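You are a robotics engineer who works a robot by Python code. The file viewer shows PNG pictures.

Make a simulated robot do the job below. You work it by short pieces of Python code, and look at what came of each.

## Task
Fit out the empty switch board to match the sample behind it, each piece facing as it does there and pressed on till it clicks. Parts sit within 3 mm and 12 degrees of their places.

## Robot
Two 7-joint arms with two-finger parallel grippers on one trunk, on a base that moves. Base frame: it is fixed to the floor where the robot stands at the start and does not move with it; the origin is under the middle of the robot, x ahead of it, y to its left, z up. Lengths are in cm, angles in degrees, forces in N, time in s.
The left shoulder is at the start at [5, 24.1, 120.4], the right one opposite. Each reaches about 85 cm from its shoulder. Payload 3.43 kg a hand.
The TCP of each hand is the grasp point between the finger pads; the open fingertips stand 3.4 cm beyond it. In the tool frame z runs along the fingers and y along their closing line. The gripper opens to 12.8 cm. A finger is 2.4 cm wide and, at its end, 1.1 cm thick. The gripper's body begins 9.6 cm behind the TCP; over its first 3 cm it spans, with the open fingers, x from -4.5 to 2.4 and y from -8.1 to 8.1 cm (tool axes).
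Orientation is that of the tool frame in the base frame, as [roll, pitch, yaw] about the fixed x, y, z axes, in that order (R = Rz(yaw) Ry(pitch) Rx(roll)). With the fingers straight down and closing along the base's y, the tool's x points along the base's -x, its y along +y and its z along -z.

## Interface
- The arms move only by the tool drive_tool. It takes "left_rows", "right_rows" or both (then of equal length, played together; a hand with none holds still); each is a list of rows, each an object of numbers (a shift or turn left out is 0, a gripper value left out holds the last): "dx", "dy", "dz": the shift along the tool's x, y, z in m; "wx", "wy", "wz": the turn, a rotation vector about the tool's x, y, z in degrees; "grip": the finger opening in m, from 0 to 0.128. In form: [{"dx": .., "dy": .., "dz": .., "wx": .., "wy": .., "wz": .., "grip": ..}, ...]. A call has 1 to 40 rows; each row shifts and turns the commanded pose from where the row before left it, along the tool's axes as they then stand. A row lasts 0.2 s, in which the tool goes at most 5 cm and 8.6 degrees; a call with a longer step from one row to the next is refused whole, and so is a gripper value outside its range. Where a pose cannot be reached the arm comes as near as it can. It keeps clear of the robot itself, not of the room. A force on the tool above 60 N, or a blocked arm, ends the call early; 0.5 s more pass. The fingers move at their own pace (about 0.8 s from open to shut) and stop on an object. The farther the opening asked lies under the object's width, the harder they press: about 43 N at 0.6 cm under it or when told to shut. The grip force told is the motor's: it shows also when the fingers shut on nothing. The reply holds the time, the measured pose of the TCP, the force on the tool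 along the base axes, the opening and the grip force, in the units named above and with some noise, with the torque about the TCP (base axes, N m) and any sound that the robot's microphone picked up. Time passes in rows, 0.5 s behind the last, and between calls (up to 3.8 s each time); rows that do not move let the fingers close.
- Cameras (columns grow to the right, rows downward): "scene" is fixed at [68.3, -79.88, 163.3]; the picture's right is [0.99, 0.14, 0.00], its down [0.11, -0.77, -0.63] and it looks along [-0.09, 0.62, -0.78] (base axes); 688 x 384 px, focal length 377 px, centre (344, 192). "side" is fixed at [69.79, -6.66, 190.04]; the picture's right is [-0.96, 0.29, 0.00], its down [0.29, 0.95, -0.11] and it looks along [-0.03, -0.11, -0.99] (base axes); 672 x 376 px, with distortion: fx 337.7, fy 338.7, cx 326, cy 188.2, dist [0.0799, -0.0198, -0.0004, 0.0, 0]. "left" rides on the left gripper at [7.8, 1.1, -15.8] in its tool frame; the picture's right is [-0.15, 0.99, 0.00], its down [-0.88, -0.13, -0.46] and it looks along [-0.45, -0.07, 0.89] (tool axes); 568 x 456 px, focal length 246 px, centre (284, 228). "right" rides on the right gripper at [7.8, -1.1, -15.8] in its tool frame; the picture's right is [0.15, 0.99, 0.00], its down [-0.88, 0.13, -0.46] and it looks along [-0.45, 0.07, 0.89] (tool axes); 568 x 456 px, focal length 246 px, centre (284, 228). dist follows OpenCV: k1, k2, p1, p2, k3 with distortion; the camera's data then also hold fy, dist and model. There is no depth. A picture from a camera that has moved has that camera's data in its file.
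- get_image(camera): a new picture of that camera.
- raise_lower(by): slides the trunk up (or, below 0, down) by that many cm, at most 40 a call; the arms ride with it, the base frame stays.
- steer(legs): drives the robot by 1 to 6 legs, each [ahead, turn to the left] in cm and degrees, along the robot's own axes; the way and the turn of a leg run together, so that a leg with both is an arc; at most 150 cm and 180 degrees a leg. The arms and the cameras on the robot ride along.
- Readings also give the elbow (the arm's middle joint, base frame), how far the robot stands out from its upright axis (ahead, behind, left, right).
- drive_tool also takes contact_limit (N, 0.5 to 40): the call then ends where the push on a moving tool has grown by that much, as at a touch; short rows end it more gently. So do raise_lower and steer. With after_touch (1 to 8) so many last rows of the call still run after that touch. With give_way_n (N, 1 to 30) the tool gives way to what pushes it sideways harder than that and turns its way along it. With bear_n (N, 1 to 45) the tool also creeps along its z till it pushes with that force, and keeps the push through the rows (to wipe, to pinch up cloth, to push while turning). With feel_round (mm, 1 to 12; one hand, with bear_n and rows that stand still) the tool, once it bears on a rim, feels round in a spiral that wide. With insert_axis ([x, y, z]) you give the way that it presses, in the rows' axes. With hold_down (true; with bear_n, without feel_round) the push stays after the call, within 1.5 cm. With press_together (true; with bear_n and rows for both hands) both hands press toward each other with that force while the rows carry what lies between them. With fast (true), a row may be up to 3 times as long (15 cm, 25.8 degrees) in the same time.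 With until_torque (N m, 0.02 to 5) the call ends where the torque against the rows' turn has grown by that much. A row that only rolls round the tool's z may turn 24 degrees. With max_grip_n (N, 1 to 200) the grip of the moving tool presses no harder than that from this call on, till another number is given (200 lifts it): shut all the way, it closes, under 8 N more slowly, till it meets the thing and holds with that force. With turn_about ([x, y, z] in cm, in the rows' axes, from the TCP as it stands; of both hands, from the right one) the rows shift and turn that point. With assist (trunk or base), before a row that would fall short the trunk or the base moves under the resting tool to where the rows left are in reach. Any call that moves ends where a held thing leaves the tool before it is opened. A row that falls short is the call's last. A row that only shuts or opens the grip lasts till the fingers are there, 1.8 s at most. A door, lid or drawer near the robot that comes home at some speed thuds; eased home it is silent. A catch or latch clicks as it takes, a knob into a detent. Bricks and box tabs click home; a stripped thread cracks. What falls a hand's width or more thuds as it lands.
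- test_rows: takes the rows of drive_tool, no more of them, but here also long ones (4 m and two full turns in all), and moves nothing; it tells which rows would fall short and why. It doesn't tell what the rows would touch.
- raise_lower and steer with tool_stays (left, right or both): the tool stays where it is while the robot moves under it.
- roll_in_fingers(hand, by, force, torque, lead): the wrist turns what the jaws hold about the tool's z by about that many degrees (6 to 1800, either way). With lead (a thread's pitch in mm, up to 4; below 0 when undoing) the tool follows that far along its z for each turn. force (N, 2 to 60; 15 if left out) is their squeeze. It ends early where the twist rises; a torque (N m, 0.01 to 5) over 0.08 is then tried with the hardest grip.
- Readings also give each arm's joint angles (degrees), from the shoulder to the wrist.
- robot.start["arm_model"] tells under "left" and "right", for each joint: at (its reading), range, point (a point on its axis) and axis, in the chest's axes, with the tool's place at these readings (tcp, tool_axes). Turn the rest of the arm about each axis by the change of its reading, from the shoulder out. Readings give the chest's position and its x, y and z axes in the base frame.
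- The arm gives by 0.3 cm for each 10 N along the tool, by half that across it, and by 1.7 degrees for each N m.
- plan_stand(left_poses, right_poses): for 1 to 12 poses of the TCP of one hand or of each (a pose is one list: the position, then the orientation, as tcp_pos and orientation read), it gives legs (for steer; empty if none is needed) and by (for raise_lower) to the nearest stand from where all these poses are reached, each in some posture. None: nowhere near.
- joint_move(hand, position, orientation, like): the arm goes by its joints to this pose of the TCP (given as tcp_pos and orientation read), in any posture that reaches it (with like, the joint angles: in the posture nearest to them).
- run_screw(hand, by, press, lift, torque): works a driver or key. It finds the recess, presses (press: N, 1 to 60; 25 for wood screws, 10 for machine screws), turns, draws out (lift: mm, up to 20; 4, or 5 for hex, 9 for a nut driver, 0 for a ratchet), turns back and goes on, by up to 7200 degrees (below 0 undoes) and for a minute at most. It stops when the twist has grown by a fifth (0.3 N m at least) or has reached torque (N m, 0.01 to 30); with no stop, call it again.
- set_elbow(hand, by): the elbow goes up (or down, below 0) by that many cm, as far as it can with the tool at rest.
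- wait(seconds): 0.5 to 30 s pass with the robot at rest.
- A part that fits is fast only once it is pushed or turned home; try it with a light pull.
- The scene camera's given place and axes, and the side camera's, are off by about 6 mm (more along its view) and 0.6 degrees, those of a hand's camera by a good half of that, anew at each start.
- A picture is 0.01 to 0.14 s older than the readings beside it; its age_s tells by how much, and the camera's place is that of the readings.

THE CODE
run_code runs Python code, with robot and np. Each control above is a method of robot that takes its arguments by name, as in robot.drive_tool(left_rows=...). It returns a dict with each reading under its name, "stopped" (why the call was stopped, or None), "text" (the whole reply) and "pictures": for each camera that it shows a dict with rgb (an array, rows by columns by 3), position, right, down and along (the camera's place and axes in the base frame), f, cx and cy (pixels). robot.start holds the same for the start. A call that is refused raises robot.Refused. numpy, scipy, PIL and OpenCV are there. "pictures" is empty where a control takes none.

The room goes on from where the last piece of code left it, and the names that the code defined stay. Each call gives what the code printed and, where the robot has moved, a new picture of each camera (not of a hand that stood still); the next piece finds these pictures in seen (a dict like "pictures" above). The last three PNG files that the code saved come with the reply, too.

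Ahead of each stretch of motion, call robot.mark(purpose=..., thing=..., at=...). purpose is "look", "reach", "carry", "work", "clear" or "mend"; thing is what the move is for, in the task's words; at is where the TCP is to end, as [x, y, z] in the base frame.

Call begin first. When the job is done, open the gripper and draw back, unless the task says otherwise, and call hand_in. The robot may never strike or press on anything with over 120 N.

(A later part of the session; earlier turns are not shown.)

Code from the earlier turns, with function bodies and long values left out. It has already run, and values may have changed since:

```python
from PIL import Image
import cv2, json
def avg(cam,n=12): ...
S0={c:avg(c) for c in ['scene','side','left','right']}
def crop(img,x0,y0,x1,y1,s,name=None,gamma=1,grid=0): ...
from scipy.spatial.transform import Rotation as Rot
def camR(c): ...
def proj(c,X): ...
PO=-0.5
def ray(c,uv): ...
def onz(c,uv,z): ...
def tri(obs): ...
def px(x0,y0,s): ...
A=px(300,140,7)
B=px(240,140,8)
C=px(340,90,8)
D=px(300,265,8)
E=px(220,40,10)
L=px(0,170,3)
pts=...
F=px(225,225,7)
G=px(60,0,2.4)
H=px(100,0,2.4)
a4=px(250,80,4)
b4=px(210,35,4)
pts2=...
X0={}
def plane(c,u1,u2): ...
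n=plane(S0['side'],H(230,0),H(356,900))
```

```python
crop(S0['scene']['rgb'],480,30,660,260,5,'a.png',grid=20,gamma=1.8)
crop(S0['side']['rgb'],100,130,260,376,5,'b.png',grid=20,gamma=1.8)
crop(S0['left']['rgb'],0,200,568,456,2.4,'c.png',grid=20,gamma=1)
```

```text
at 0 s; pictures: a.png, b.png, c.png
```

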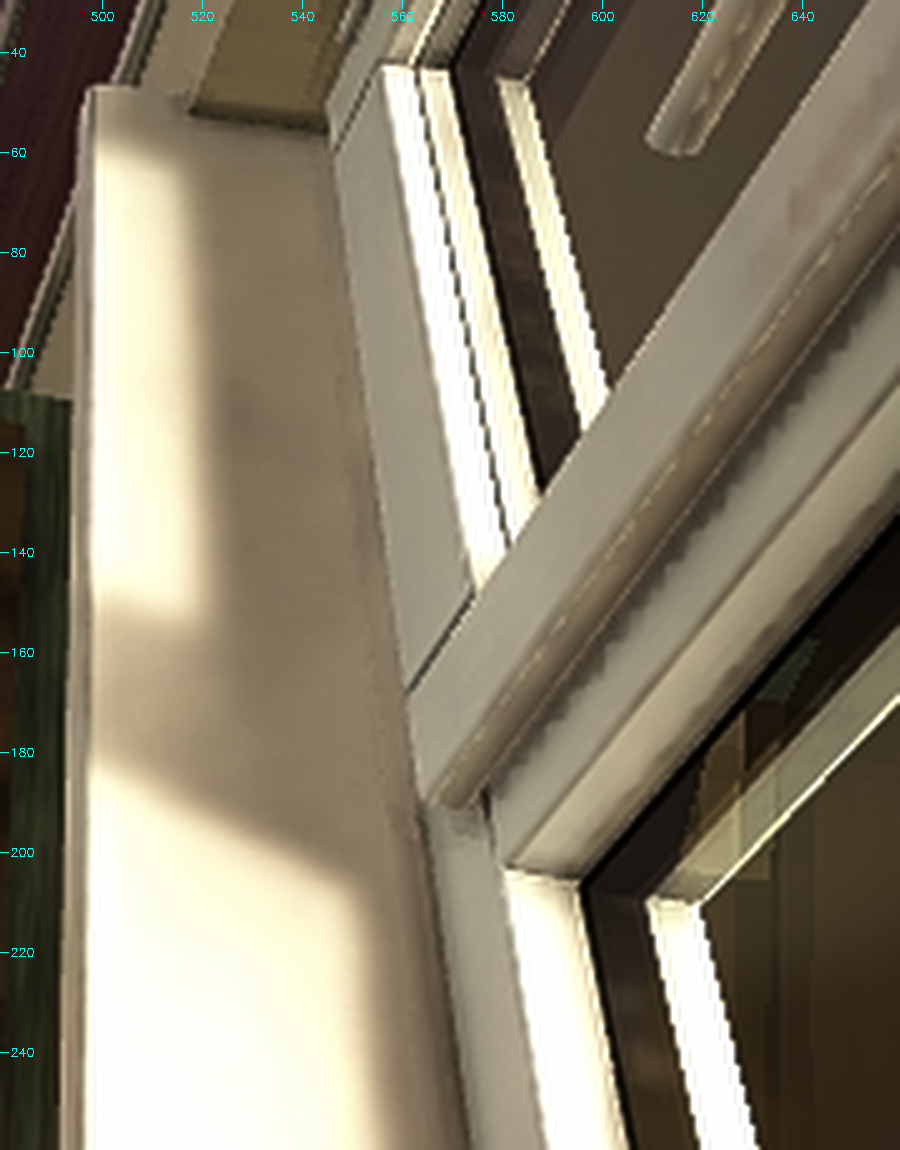

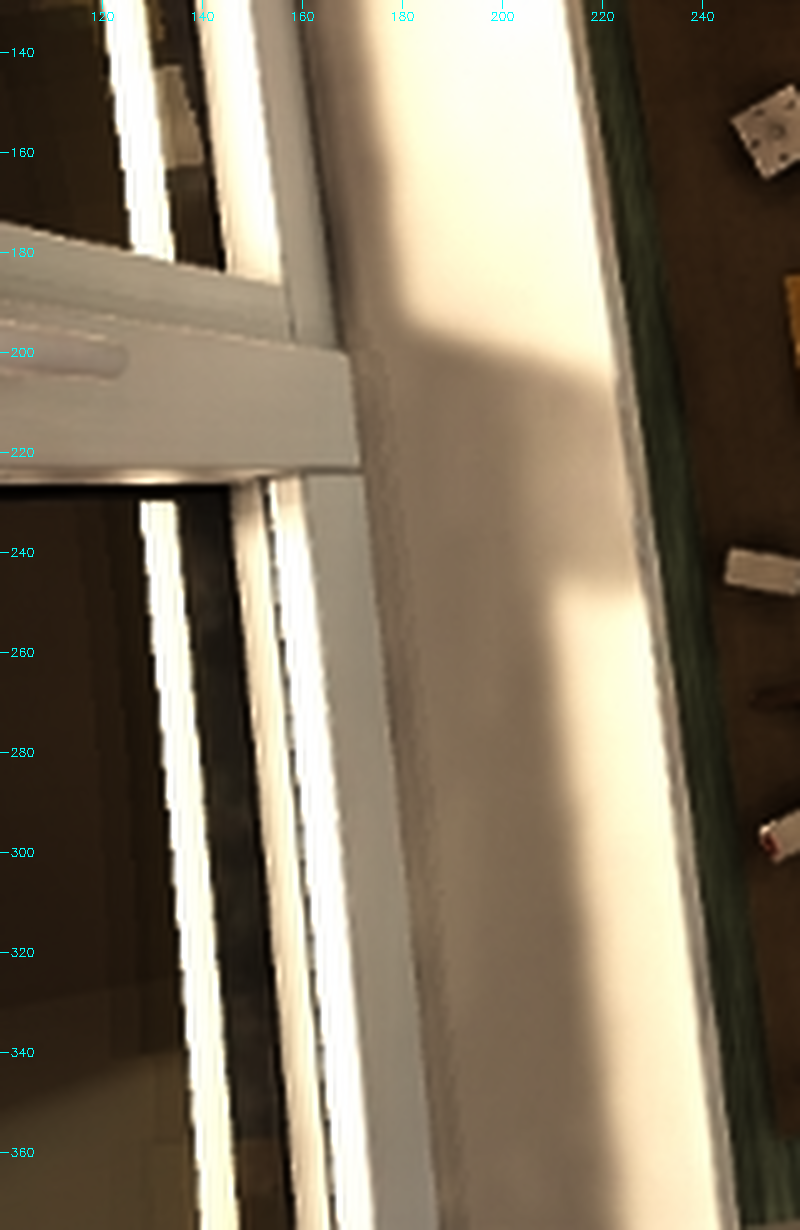

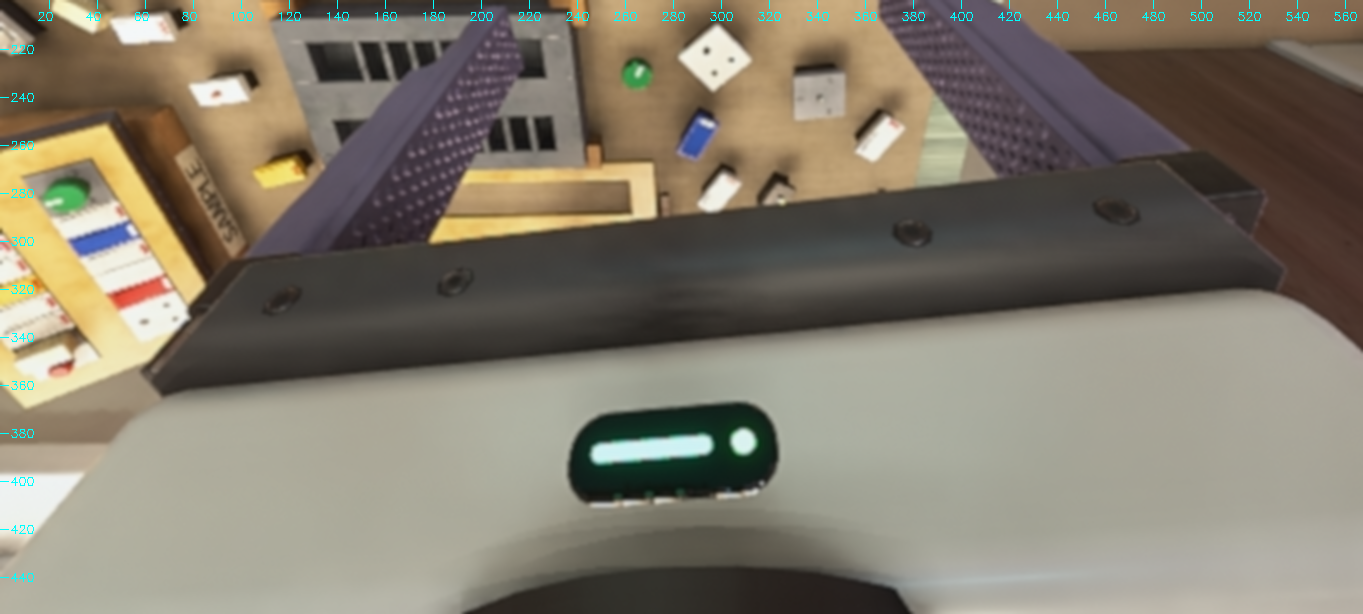

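```python
I=px(480,30,5);J=px(100,130,5);K=px(0,200,2.4)
th=np.radians(-7.3); U=np.array([np.cos(th),np.sin(th),0]); V=np.array([-np.sin(th),np.cos(th),0])
for k,o in {'sh1':dict(scene=I(355,875),side=J(408,328)),'sh2':dict(scene=I(212,617),side=J(552,595)),'sh3':dict(scene=I(95,768),side=J(612,383)),'win':dict(scene=I(507,868),side=J(280,283))}.items():
    X,e=tri([(S0[c],uv) for c,uv in o.items()]); print(k,X,X@U,np.array(e).ravel())
for uv in [K(20,445),K(90,443),K(20,474),K(60,473)]:
    d=ray(S0['left'],uv); t=(S0['side']['position']-S0['left']['position'])@n/(d@n); X=S0['left']['position']+t*d; print('sill',X,X@U)
for k,X in X0.items(): print(k,round(X@U,1),round(X@V,1),round(X[2],1))
```

```text
sh1 [104.93 -26.    98.81] 107.38288393561174 [-2.93 -0.01 -2.32  0.14]
sh2 [101.58 -10.15  98.05] 102.04793931591192 [-3.09  0.08 -2.76  0.42]
sh3 [ 95.49 -20.12  97.48] 97.27711695627448 [-1.38 -0.02 -1.16  0.16]
win [108.31 -28.96 103.78] 111.1098214363515 [-2.05  0.05 -1.61  0.04]
sill [ 89.51 -63.01  94.38] 96.78991230109924
sill [ 90.39 -56.22  94.26] 96.80046106865613
sill [ 89.09 -59.24  97.57] 95.8925472395414
sill [ 89.56 -55.56  97.53] 95.89364766150327
mat_far+ 97.3 37.0 81.6
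mat_near+ 52.7 37.4 80.5
tab_near+ 52.3 42.2 79.7
lab1 54.2 20.7 81.2
lab2 56.3 20.7 81.3
lab3 56.3 35.7 81.5
mat_near- 53.5 -53.0 79.9
rodA0 77.5 33.4 82.5
rodA1 95.3 33.5 82.6
rodB0 77.6 11.4 82.5
rodB1 95.4 11.4 82.8
kneeR 15.6 -9.8 42.8
kneeL 16.3 11.7 52.1
wheelR 11.5 -19.1 13.2
tipL 47.5 7.7 109.8
green 63.5 9.6 82.9
black 82.2 27.2 82.9
lens 91.2 13.1 82.8
blank 93.6 3.8 83.9
blue 69.5 15.1 83.8
w5 76.0 17.1 83.9
w6 93.2 19.1 84.1
w7 87.9 21.8 84.2
w8 69.9 31.8 83.9
holder 77.2 22.5 84.1
dimG 65.1 25.8 84.2
dimW 88.8 -23.4 83.8
red 81.7 -23.0 83.9
yellow 72.9 -25.3 83.7
ind 63.7 -27.6 83.5
w2 57.5 -31.8 83.5
fuse 56.2 -37.8 82.5
w1 57.1 -44.3 83.5
at 0 s; pictures: none, as the robot has not moved
```

```python
import time
AM=robot.start['arm_model']
def fk(hand,q):
    m=AM[hand]; R=np.eye(3); t=np.zeros(3); P=[];Ax=[]
    for i in range(7):
        a=np.array(m['axis'][i]); a=a/np.linalg.norm(a); p=np.array(m['point'][i])
        P.append(R@p+t); Ax.append(R@a)
        Ri=Rot.from_rotvec(a*np.radians(q[i]-m['at'][i])).as_matrix()
        t=R@(p-Ri@p)+t; R=R@Ri
    T=Rot.from_matrix(np.array(m['tool_axes']).T).as_matrix()
    return R@np.array(m['tcp'])+t, R@T, np.array(P), np.array(Ax)
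def Rz(a): return Rot.from_euler('z',a,degrees=True).as_matrix()
TH=-7.3
def toolR(psi,tilt=0):
    # psi: heading of tool x (camera side) in base frame; tilt about the closing line, + leans the wrist toward the camera side
    return Rz(psi)@Rot.from_euler('y',tilt,degrees=True).as_matrix()@np.diag([1.,-1,-1])
def ik(hand,p,R,q0,chest,head,it=60):
    C=Rz(head); p=C.T@(p-chest); R=C.T@R; q=np.array(q0,float); rg=np.array(AM[hand]['range'])
    for k in range(it):
        x,Rx,P,Ax=fk(hand,q)
        e=np.r_[p-x,20*Rot.from_matrix(R@Rx.T).as_rotvec()]
        if np.linalg.norm(e)<0.01: break
        Jm=np.vstack([np.cross(Ax,x-P).T,20*Ax.T])
        dq=np.degrees(Jm.T@np.linalg.solve(Jm@Jm.T+1*np.eye(6),e)); dq*=min(1,10/np.abs(dq).max())
        q=np.clip(q+dq,rg[:,0],rg[:,1])
    return q,np.linalg.norm(e),C@P[3]+chest
def uv(u,v,z): return u*U+v*V+np.array([0,0,z])
for bu,bv in [(26,0),(27,-4),(29,-4)]:
    ch=uv(bu,bv,120.5); print('base',bu,bv)
    for hand,nm,u,v,psi,tl in [('left','blank',93.6,3.8,-18,-22),('left','w6',93.2,19.1,20,-22),('left','w7',87.9,21.8,19,0),('left','w8',69.9,31.8,-125,0),('left','N1',58.7,-15.5,-90,0),('left','F1',66.3,-15.5,-90,0),('left','F8',66.3,1.5,-90,0),('left','N5',58.7,-3,0,-22),
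         ('right','dimW',88.8,-23.4,21,0),('right','w1',57,-44,45,0),('right','F8',66.3,1.5,90,0),('right','N6',58.7,-1,90,0),('right','cover',81.7,-2,90,0)]:
        R=toolR(psi+TH,tl); p=uv(u,v,83.3)-3.4*R[:,2]
        q=AM[hand]['at']; p0,R0,_,_=fk(hand,q); p0=Rz(TH)@p0+ch; R0=Rz(TH)@R0
        ps0=TH-180 if hand=='left' else TH+180
        for s in np.linspace(0,1,12):
            q,e,el=ik(hand,p0+(p-p0)*s,toolR(ps0+(psi+TH-ps0)*s,tl*s),q,ch,TH)
        print('  ',hand,nm,q.round(0),round(e,2),el.round(0))
```

```text
base 26 0
   left blank [  97.   -2. -141.   50.  -58.   39.   26.] 0.0 [ 64.  13. 123.]
   left w6 [ 102.    7. -147.   60.  -70.   42.   68.] 0.01 [ 65.  19. 125.]
   left w7 [  97.   12. -139.   45.  -48.   64.   38.] 0.0 [ 65.  21. 122.]
   left w8 [ 107.   55. -132.  103.  -86.   61.  -81.] 0.0 [ 55.  42. 125.]
   left N1 [ 103.  -23. -121.   80.  -69.   58.    3.] 0.11 [ 59.   3. 126.]
   left F1 [  99.  -23. -123.   63.  -64.   62.  -13.] 0.12 [ 60.   3. 124.]
   left F8 [ 108.    3. -131.   98.  -73.   50.   -9.] 0.0 [ 63.  16. 129.]
   left N5 [ 122.  -23. -132.  119. -106.   45.  145.] 0.01 [ 56.   4. 134.]
   right dimW [-66. 147.  41.  56. -50.  59.   0.] 19.62 [ 50. -47. 130.]
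   right w1 [-27. 123. -17. 119. -80.  36. -18.] 0.0 [ 33. -55. 134.]
   right F8 [-66. 147.  60. 105. -84.  58.   1.] 21.96 [ 51. -46. 131.]
   right N6 [-66. 147.  60. 119. -92.  58.  15.] 18.06 [ 51. -46. 131.]
   right cover [-66. 147.  56.  77. -69.  59. -30.] 27.01 [ 51. -46. 130.]
base 27 -4
   left blank [ 100.    4. -143.   59.  -60.   35.   28.] 0.0 [ 65.  13. 124.]
   left w6 [ 104.   14. -147.   66.  -74.   40.   69.] 0.01 [ 65.  18. 126.]
   left w7 [  99.   18. -140.   51.  -50.   62.   37.] 0.0 [ 65.  21. 123.]
   left w8 [ 108.   62. -132.  103.  -87.   62.  -87.] 0.0 [ 53.  40. 124.]
   left N1 [ 111.  -21. -127.   91.  -64.   48.    5.] 0.0 [ 59.   0. 130.]
   left F1 [ 105.  -18. -127.   76.  -62.   55.  -10.] 0.0 [ 61.   1. 127.]
   left F8 [ 110.   10. -132.  105.  -77.   49.   -7.] 0.0 [ 64.  16. 130.]
   left N5 [ 114.  -11. -131.  127. -116.   57.  145.] 0.0 [ 61.   5. 131.]
   right dimW [-66. 147.  44.  61. -55.  59.   8.] 20.26 [ 51. -51. 130.]
   right w1 [-32. 130. -14. 126. -84.  30.  -6.] 0.0 [ 37. -57. 136.]
   right F8 [-66. 147.  62. 105. -85.  58.   6.] 25.81 [ 51. -50. 131.]
   right N6 [-66. 147.  62. 119. -92.  59.  20.] 22.2 [ 51. -50. 131.]
   right cover [-66. 147.  58.  79. -71.  59. -24.] 29.85 [ 51. -50. 130.]
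base 29 -4
   left blank [ 104.    4. -145.   67.  -62.   31.   34.] 0.0 [ 67.  13. 126.]
   left w6 [ 106.   16. -147.   73.  -80.   39.   75.] 0.01 [ 66.  19. 127.]
   left w7 [ 102.   21. -142.   60.  -51.   58.   41.] 0.0 [ 66.  22. 125.]
   left w8 [ 109.   65. -133.  108.  -90.   63.  -85.] 0.0 [ 54.  41. 124.]
   left N1 [ 113.  -22. -126.   94.  -65.   47.    9.] 0.0 [ 61.  -1. 130.]
   left F1 [ 106.  -18. -127.   80.  -63.   53.   -6.] 0.0 [ 63.   1. 127.]
   left F8 [ 111.   10. -133.  109.  -79.   48.   -3.] 0.01 [ 66.  16. 130.]
   left N5 [ 112.  -12. -129.  129. -117.   61.  148.] 0.0 [ 63.   4. 130.]
   right dimW [-66. 147.  44.  66. -57.  58.  11.] 17.78 [ 53. -51. 130.]
   right w1 [-27. 127. -19. 129. -90.  32.  -2.] 0.0 [ 37. -58. 136.]
   right F8 [-66. 147.  63. 109. -87.  58.  10.] 25.37 [ 53. -51. 131.]
   right N6 [-66. 147.  63. 122. -94.  59.  24.] 22.25 [ 53. -51. 131.]
   right cover [-66. 147.  58.  83. -73.  59. -21.] 28.47 [ 53. -51. 130.]
at 0 s; pictures: none, as the robot has not moved
```

```python
def rpy(R): return Rot.from_matrix(R).as_euler('xyz',degrees=True)
def R_of(o): return Rot.from_euler('xyz',o,degrees=True).as_matrix()
print(fk('right',AM['left']['at'])[:2])
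def pose(u,v,z,psi,tl=0):
    R=toolR(psi+TH,tl); p=uv(u,v,z)-3.4*R[:,2]; return [float(x) for x in np.r_[p,rpy(R)]]
LP=[pose(93.6,3.8,83.3,-18,-22),pose(93.2,19.1,83.3,20,-22),pose(87.9,21.8,83.3,19),pose(87.9,21.8,92,19),pose(69.9,31.8,83.3,-125),pose(58.7,-15.5,84.7,-90),pose(66.3,-15.5,84.7,-90),pose(58.7,-3,84.7,0,-22)]
RP=[pose(88.8,-23.4,83.3,21),pose(57,-44,83.3,45),pose(66.3,1.5,84.7,90),pose(58.7,-1,84.7,90),pose(81.7,-2,82,90)]
r=robot.plan_stand(left_poses=LP,right_poses=RP); print(r)
```

```text
(array([47.73, -9.06, -7.23]), array([[-1.,  0.,  0.],
       [ 0.,  1., -0.],
       [-0., -0., -1.]]))
{'stopped': None, 'text': 'legs: None\nby: None', 'legs': None, 'by': None, 'pictures': {}}
at 0 s; pictures: scene, side
```

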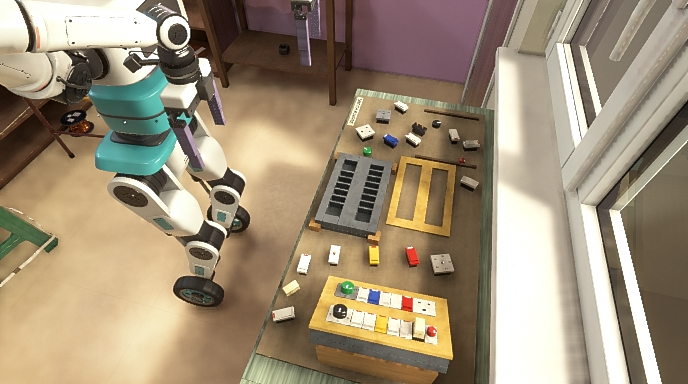

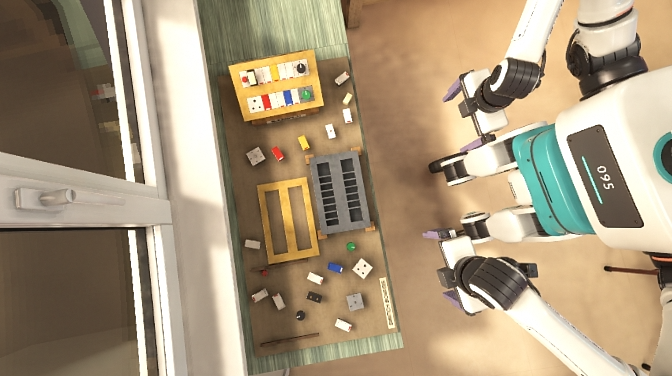

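```python
for i,p in enumerate(LP): print('L',i,robot.plan_stand(left_poses=[p])['text'].replace('\n',' '))
for i,p in enumerate(RP): print('R',i,robot.plan_stand(right_poses=[p])['text'].replace('\n',' '))
print(robot.plan_stand(left_poses=LP)['text']); print(robot.plan_stand(right_poses=RP)['text'])
```

```text
L 0 legs: [[0.0, -18.4], [23.72, 0.0], [0.0, -11.6]] by: 0.0
L 1 legs: [[0.0, -18.4], [23.72, 0.0], [0.0, -11.6]] by: 0.0
L 2 legs: [[22.5, 0.0], [0.0, -60.0]] by: 0.0
L 3 legs: [[22.5, 0.0], [0.0, -60.0]] by: 0.0
L 4 legs: [[22.5, 0.0]] by: 0.0
L 5 legs: [[0.0, -45.0], [21.21, 0.0], [0.0, 45.0]] by: 0.0
L 6 legs: [[0.0, -63.4], [33.54, 0.0], [0.0, 63.4]] by: 0.0
L 7 legs: [[0.0, -45.0], [10.61, 0.0], [0.0, 45.0]] by: 0.0
R 0 legs: [[0.0, -18.4], [23.72, 0.0], [0.0, 48.4]] by: 0.0
R 1 legs: [[7.5, 0.0]] by: 0.0
R 2 legs: [[0.0, 26.6], [16.77, 0.0], [0.0, -26.6]] by: 0.0
R 3 legs: [[7.5, 0.0]] by: 0.0
R 4 legs: [[0.0, 18.4], [23.72, 0.0], [0.0, -3.4]] by: 0.0
legs: [[0.0, -18.4], [23.72, 0.0], [0.0, -11.6]]
by: 0.0
legs: [[0.0, -18.4], [23.72, 0.0], [0.0, 48.4]]
by: 0.0
at 0 s; pictures: scene, side
```

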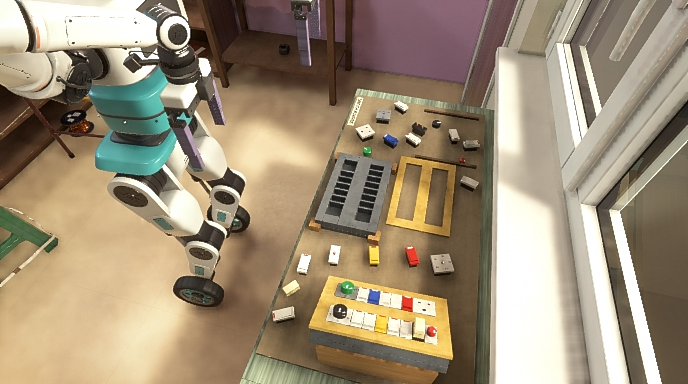

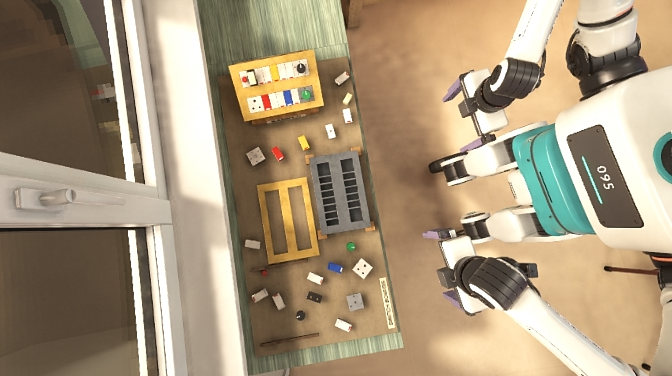

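```python
LOG=[]
def rd(r,h=None):
    global ST
    ST=r; LOG.append({k:v for k,v in r.items() if k!='pictures'})
    print('t',r.get('t'),'stopped',r['stopped'])
    for hh in ([h] if h else ['left','right']):
        p=np.array(r[hh+'_tcp_pos'])
        print(' ',hh,p,'uv',np.array([p@U,p@V]),r[hh+'_orientation'],'F',r[hh+'_contact_force'],'T',r[hh+'_wrist_torque'],'w',r[hh+'_grip_width'],r[hh+'_grip_force'],'q',r[hh+'_joint angles'])
    return r
robot.mark(purpose='reach',thing='switch board and its loose parts',at=[74.8,-4.5,113])
r=robot.steer(legs=[[13.7,-27],[13.7,19.7]]); rd(r); print(r['text'])
```

```text
t 7.2 stopped stopped in leg 2: the robot was blocked (the scanner: something stands in the base's way); the commanded pose is now the measured one
  left [ 73.06  -6.2  113.12] uv [73.26  3.13] [180.0, 0.0, 170.2] F [-0.5, 0.4, 0.7] T [-0.02, -0.03, -0.02] w 12.8 0.1 q [121.7, 21.4, -105.6, 83.6, -60.7, 90.6, -121.7]
  right [ 50.42 -33.82 106.79] uv [ 54.31 -27.14] [179.9, 0.0, 170.1] F [-0.9, 0.4, -0.1] T [0.01, 0.03, -0.04] w 12.79 0.0 q [-20.3, 134.7, 35.6, 135.0, -54.0, 66.8, -120.5]
t: 7.2
left_tcp_pos: [73.06, -6.2, 113.12]
left_orientation: [180.0, 0.0, 170.2]
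left_contact_force: [-0.5, 0.4, 0.7]
left_wrist_torque: [-0.02, -0.03, -0.02]
left_grip_width: 12.8
left_grip_force: 0.1
left_joint angles: [121.7, 21.4, -105.6, 83.6, -60.7, 90.6, -121.7]
left_elbow: [60.37, 20.77, 135.35]
right_tcp_pos: [50.42, -33.82, 106.79]
right_orientation: [179.9, 0.0, 170.1]
right_contact_force: [-0.9, 0.4, -0.1]
right_wrist_torque: [0.01, 0.03, -0.04]
right_grip_width: 12.79
right_grip_force: 0.0
right_joint angles: [-20.3, 134.7, 35.6, 135.0, -54.0, 66.8, -120.5]
right_elbow: [30.83, -54.1, 141.06]
trunk travel left (down, up): [-37.5, 2.6]
robot x, y, heading: [24.55, -6.71, -10.2]
stands out: [52.4, 28.0, 40.5, 52.4]
chest position: [24.67, -6.91, 120.36]
chest axes: [[0.9852, -0.1713, 0.0], [0.1713, 0.9852, 0.0], [0.0, 0.0, 1.0]]
stops so far: 1
stopped in leg 2: the robot was blocked (the scanner: something stands in the base's way); the commanded pose is now the measured one
at 7 s; pictures: scene, right, left, side
```

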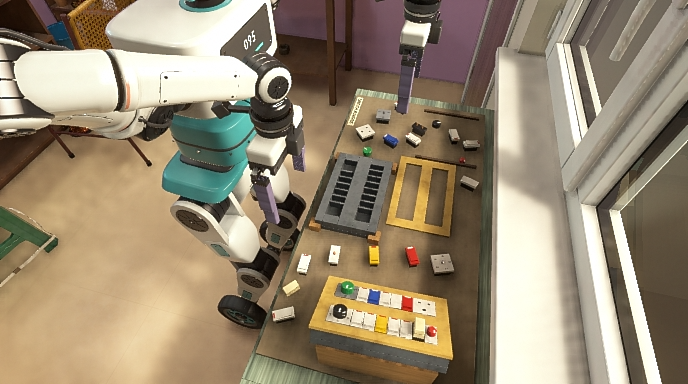

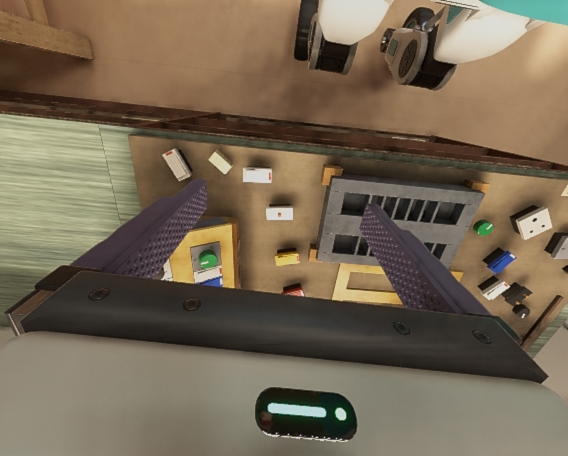

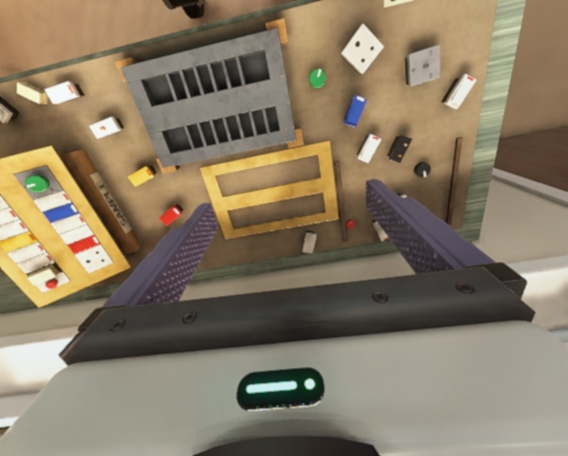

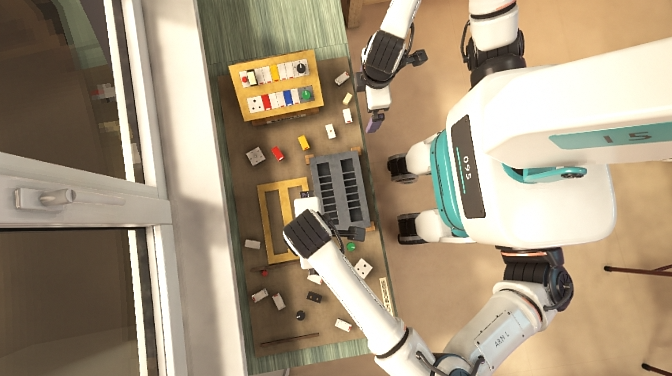

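```python
def avg(cam,n=12):
    ims=[];ps=[];Rs=[]
    for i in range(n):
        p=robot.get_image(camera=cam)['pictures'][cam]
        ims.append(p['rgb'].astype(np.float32)); ps.append(p['position']); Rs.append(camR(p))
    q=dict(p); q['rgb']=np.mean(ims,0); q['sd']=np.std(ims,0).mean(); q['position']=np.mean(ps,0)
    R=Rot.from_matrix(np.array(Rs)).mean().as_matrix(); q['right'],q['down'],q['along']=R
    q['psd']=np.std(ps,0); q['rsd']=np.std(Rs,0).max(); q['cam']=cam
    return q
S1={c:avg(c,16) for c in ['left','right']}
for c in S1: print(c,S1[c]['position'],S1[c]['psd']*10,S1[c]['rsd'],S1[c]['sd'])
crop(S1['left']['rgb'],100,10,370,260,4.5,'a.png',grid=20)
crop(S1['left']['rgb'],290,10,500,260,4.5,'b.png',grid=20)
crop(S1['right']['rgb'],150,140,500,310,4,'c.png',grid=20)
```

```text
left [ 65.68  -3.67 129.19] [0. 0. 0.] 3.3306690738754696e-16 4.229198
right [ 42.61 -33.65 122.49] [0. 0. 0.] 4.440892098500626e-16 5.001199
at 7 s; pictures: a.png, b.png, c.png
```

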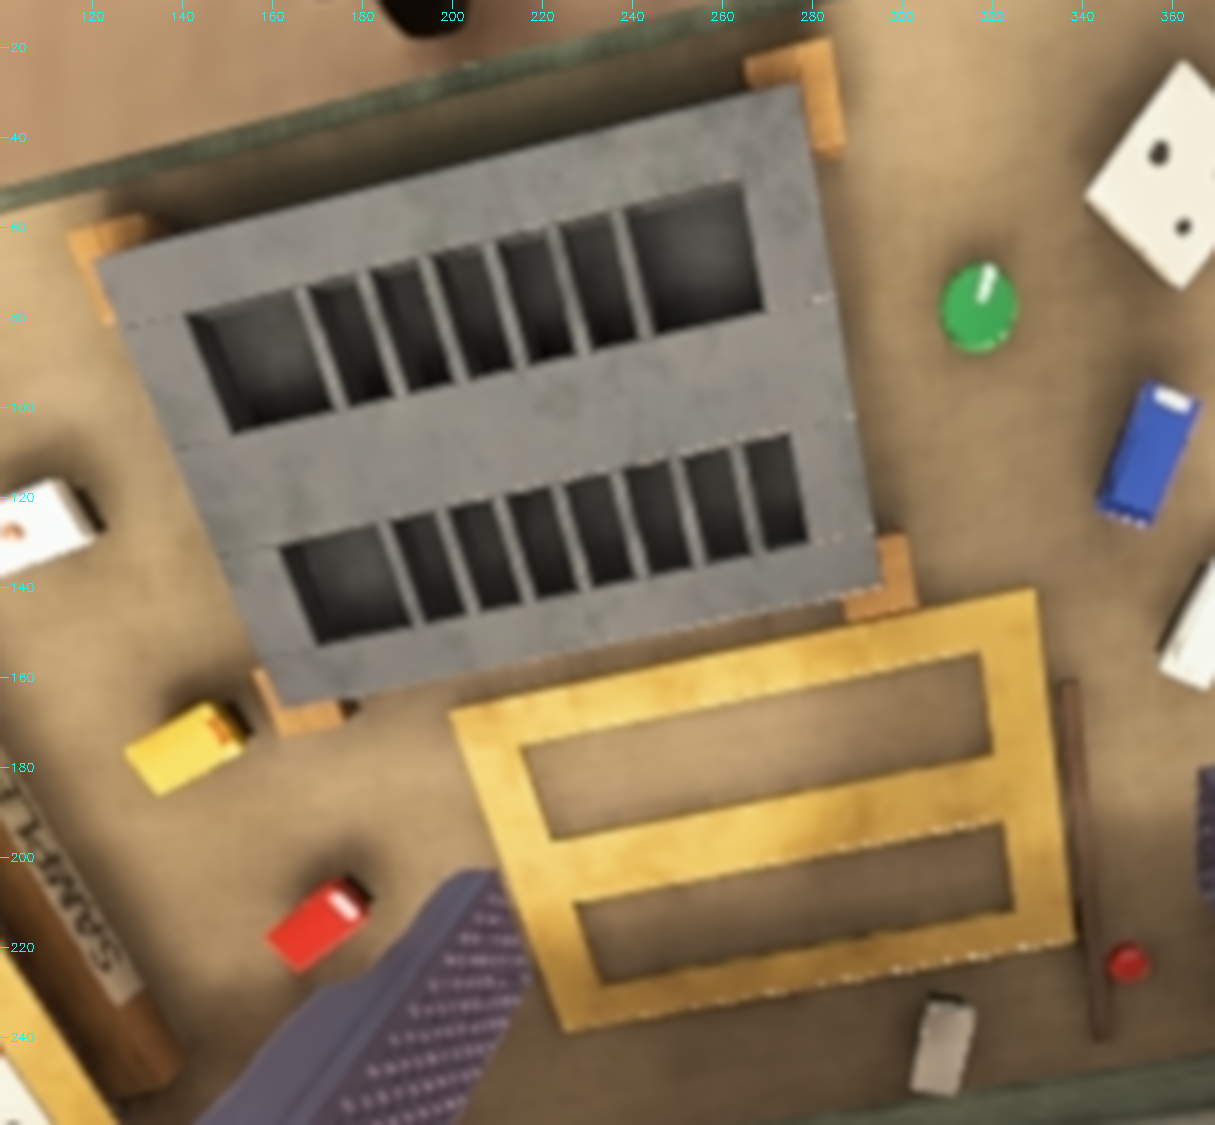

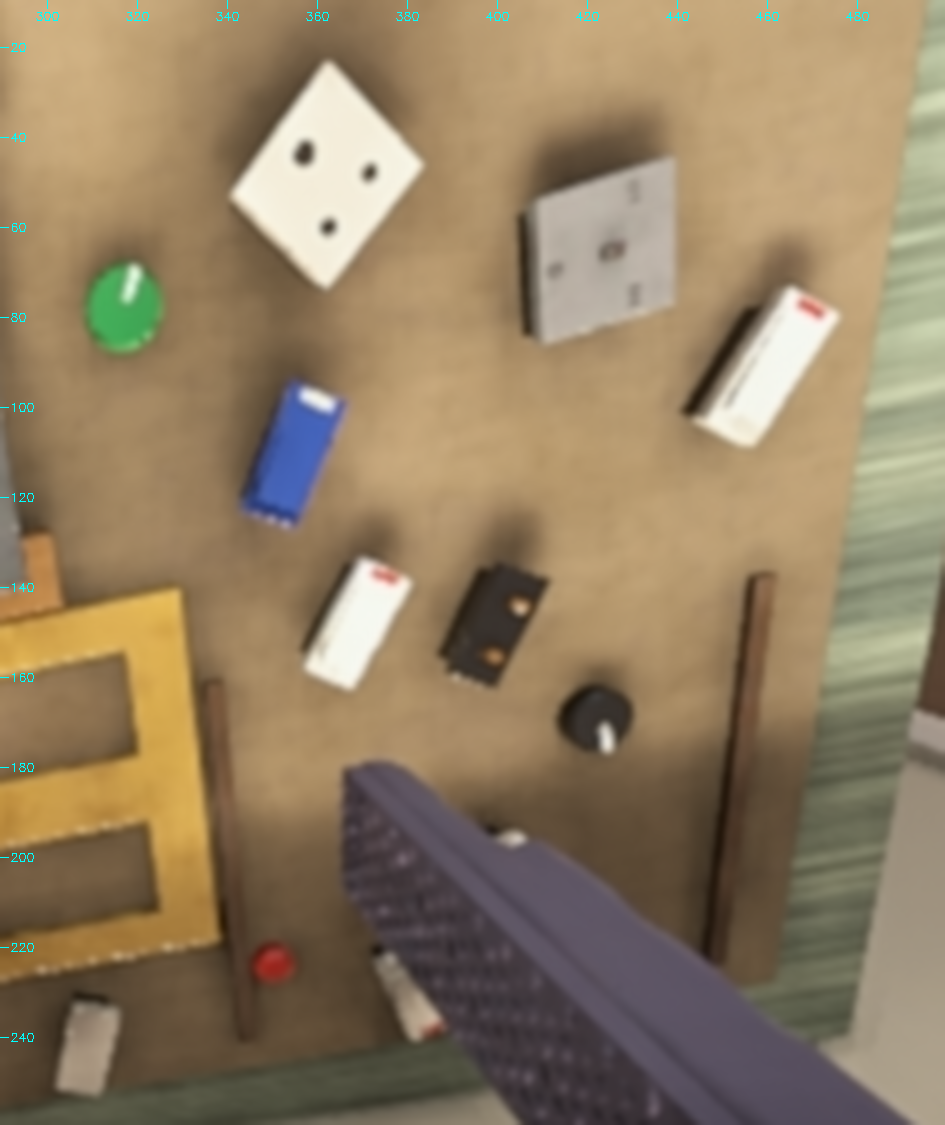

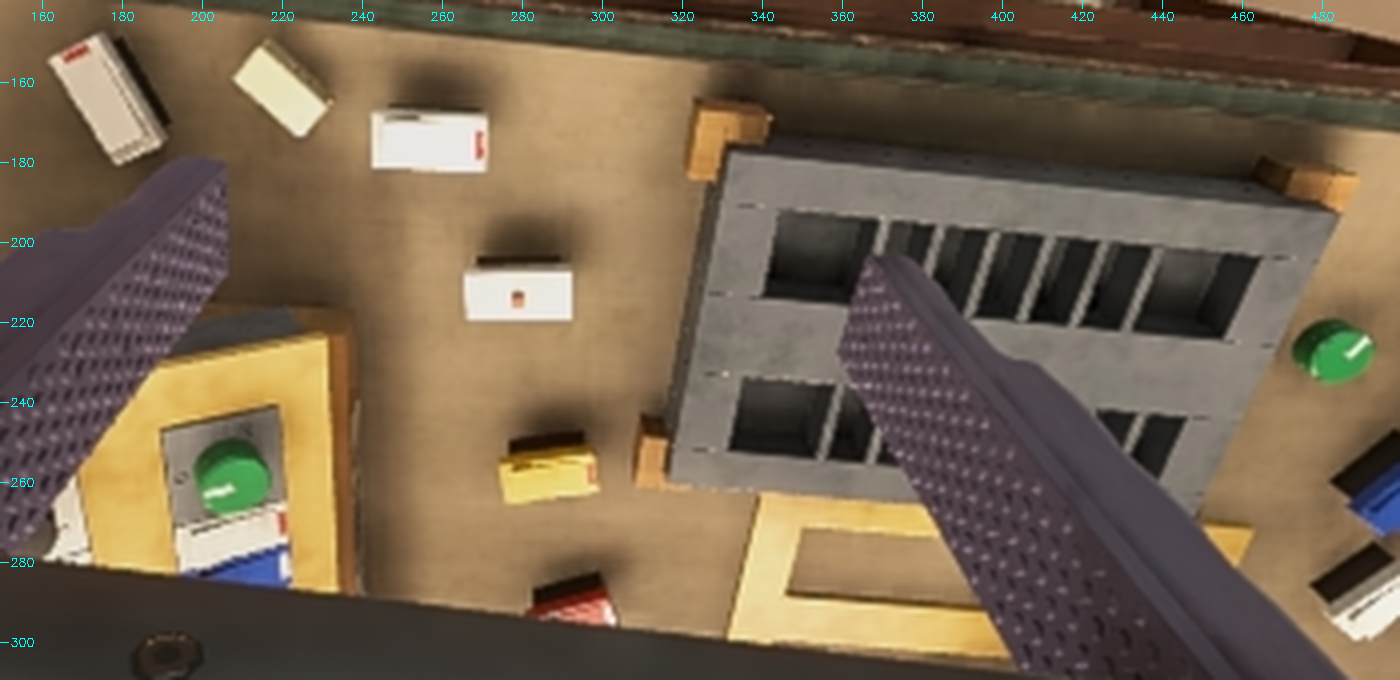

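```python
def tcp(r,h): return np.array(r[h+'_tcp_pos'],float),R_of(r[h+'_orientation'])
def fkw(r,h):
    x,R,_,_=fk(h,r[h+'_joint angles']); C=np.array(r['chest axes']).T
    return C@x+np.array(r['chest position']),C@R
def camtool(r,h,c):
    p,R=tcp(r,h); return R.T@(c['position']-p), camR(c)@R
np.set_printoptions(precision=3)
for r,S in [(robot.start,S0),(ST,S1)]:
    for h in ['left','right']:
        a,b=camtool(r,h,S[h]); print(h,a,b.ravel(), 'fk-read',fkw(r,h)[0]-tcp(r,h)[0])
print(seen['left']['position'],S1['left']['position'])
```

```text
left [  7.712   1.094 -16.097] [-0.148  0.989  0.    -0.881 -0.132 -0.455 -0.45  -0.067  0.891] fk-read [0.022 0.05  0.19 ]
right [  7.893  -1.1   -15.664] [ 0.146  0.989 -0.002 -0.881  0.129 -0.455 -0.45   0.068  0.89 ] fk-read [-0.035  0.149 -0.014]
left [  7.703   1.237 -16.07 ] [-0.148  0.989 -0.001 -0.879 -0.132 -0.459 -0.454 -0.068  0.889] fk-read [0.189 0.048 0.028]
right [  7.723  -1.148 -15.702] [ 0.148  0.989  0.001 -0.88   0.132 -0.457 -0.452  0.067  0.889] fk-read [ 0.134  0.132 -0.035]
[ 65.68  -3.67 129.19] [ 65.68  -3.67 129.19]
at 7 s; pictures: none, as the robot has not moved
```

```python
def orth(M): return Rot.from_matrix(M).as_matrix()
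MOUNT={'left':(np.array([7.8,1.1,-15.8]),orth(np.array([[-0.148,0.989,0],[-0.880,-0.132,-0.456],[-0.451,-0.0675,0.890]]))),
       'right':(np.array([7.8,-1.1,-15.8]),orth(np.array([[0.148,0.989,0],[-0.880,0.132,-0.456],[-0.451,0.0675,0.890]])))}
def toolpose(c):
    t,M=MOUNT[c['cam']]; R=camR(c).T@M; return c['position']-R@t,R
for c in S0: S0[c]['cam']=c
def show(c,box,s,name,segs=(),pts=(),gamma=1,grid=20):
    x0,y0,x1,y1=[int(v) for v in box]; H_,W_=c['rgb'].shape[:2]; x0=max(x0,0);y0=max(y0,0);x1=min(x1,W_);y1=min(y1,H_)
    a=crop(c['rgb'],x0,y0,x1,y1,s,gamma=gamma,grid=grid)
    f=lambda p:(int(((p[0]-x0+0.5)*s-0.5)*16),int(((p[1]-y0+0.5)*s-0.5)*16))
    for p,q in segs: cv2.line(a,f(p),f(q),(255,0,255),1,cv2.LINE_AA,4)
    for p in pts: cv2.circle(a,f(p),24,(0,255,0),-1,cv2.LINE_AA,4)
    if name: Image.fromarray(a).save(name)
    return a
out=[]
for h in ['left','right']:
    c=S1[h]; p,R=toolpose(c); row=[]
    for sy in (-1,1):
        Q=np.array([[1.2,6.4*sy,-3],[1.2,6.4*sy,3.4],[-1.2,6.4*sy,3.4],[-1.2,6.4*sy,-3],[1.2,7.5*sy,3.4]]); q=proj(c,Q@R.T+p); print(h,q[1:3].ravel())
        m=(q[1]+q[2])/2
        row.append(show(c,(int(m[0])-45,int(m[1])-30,int(m[0])+45,int(m[1])+50),7,None,[(q[0],q[1]),(q[1],q[2]),(q[2],q[3]),(q[1],q[4])],grid=10,gamma=0.8))
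    out.append(np.hstack(row))
Image.fromarray(np.vstack(out)).save('a.png')
```

```text
left [206.443 204.076 214.335 229.255]
left [361.153 181.97  361.318 209.347]
right [205.847 181.97  205.682 209.347]
right [360.557 204.076 352.665 229.255]
at 7 s; pictures: a.png
```

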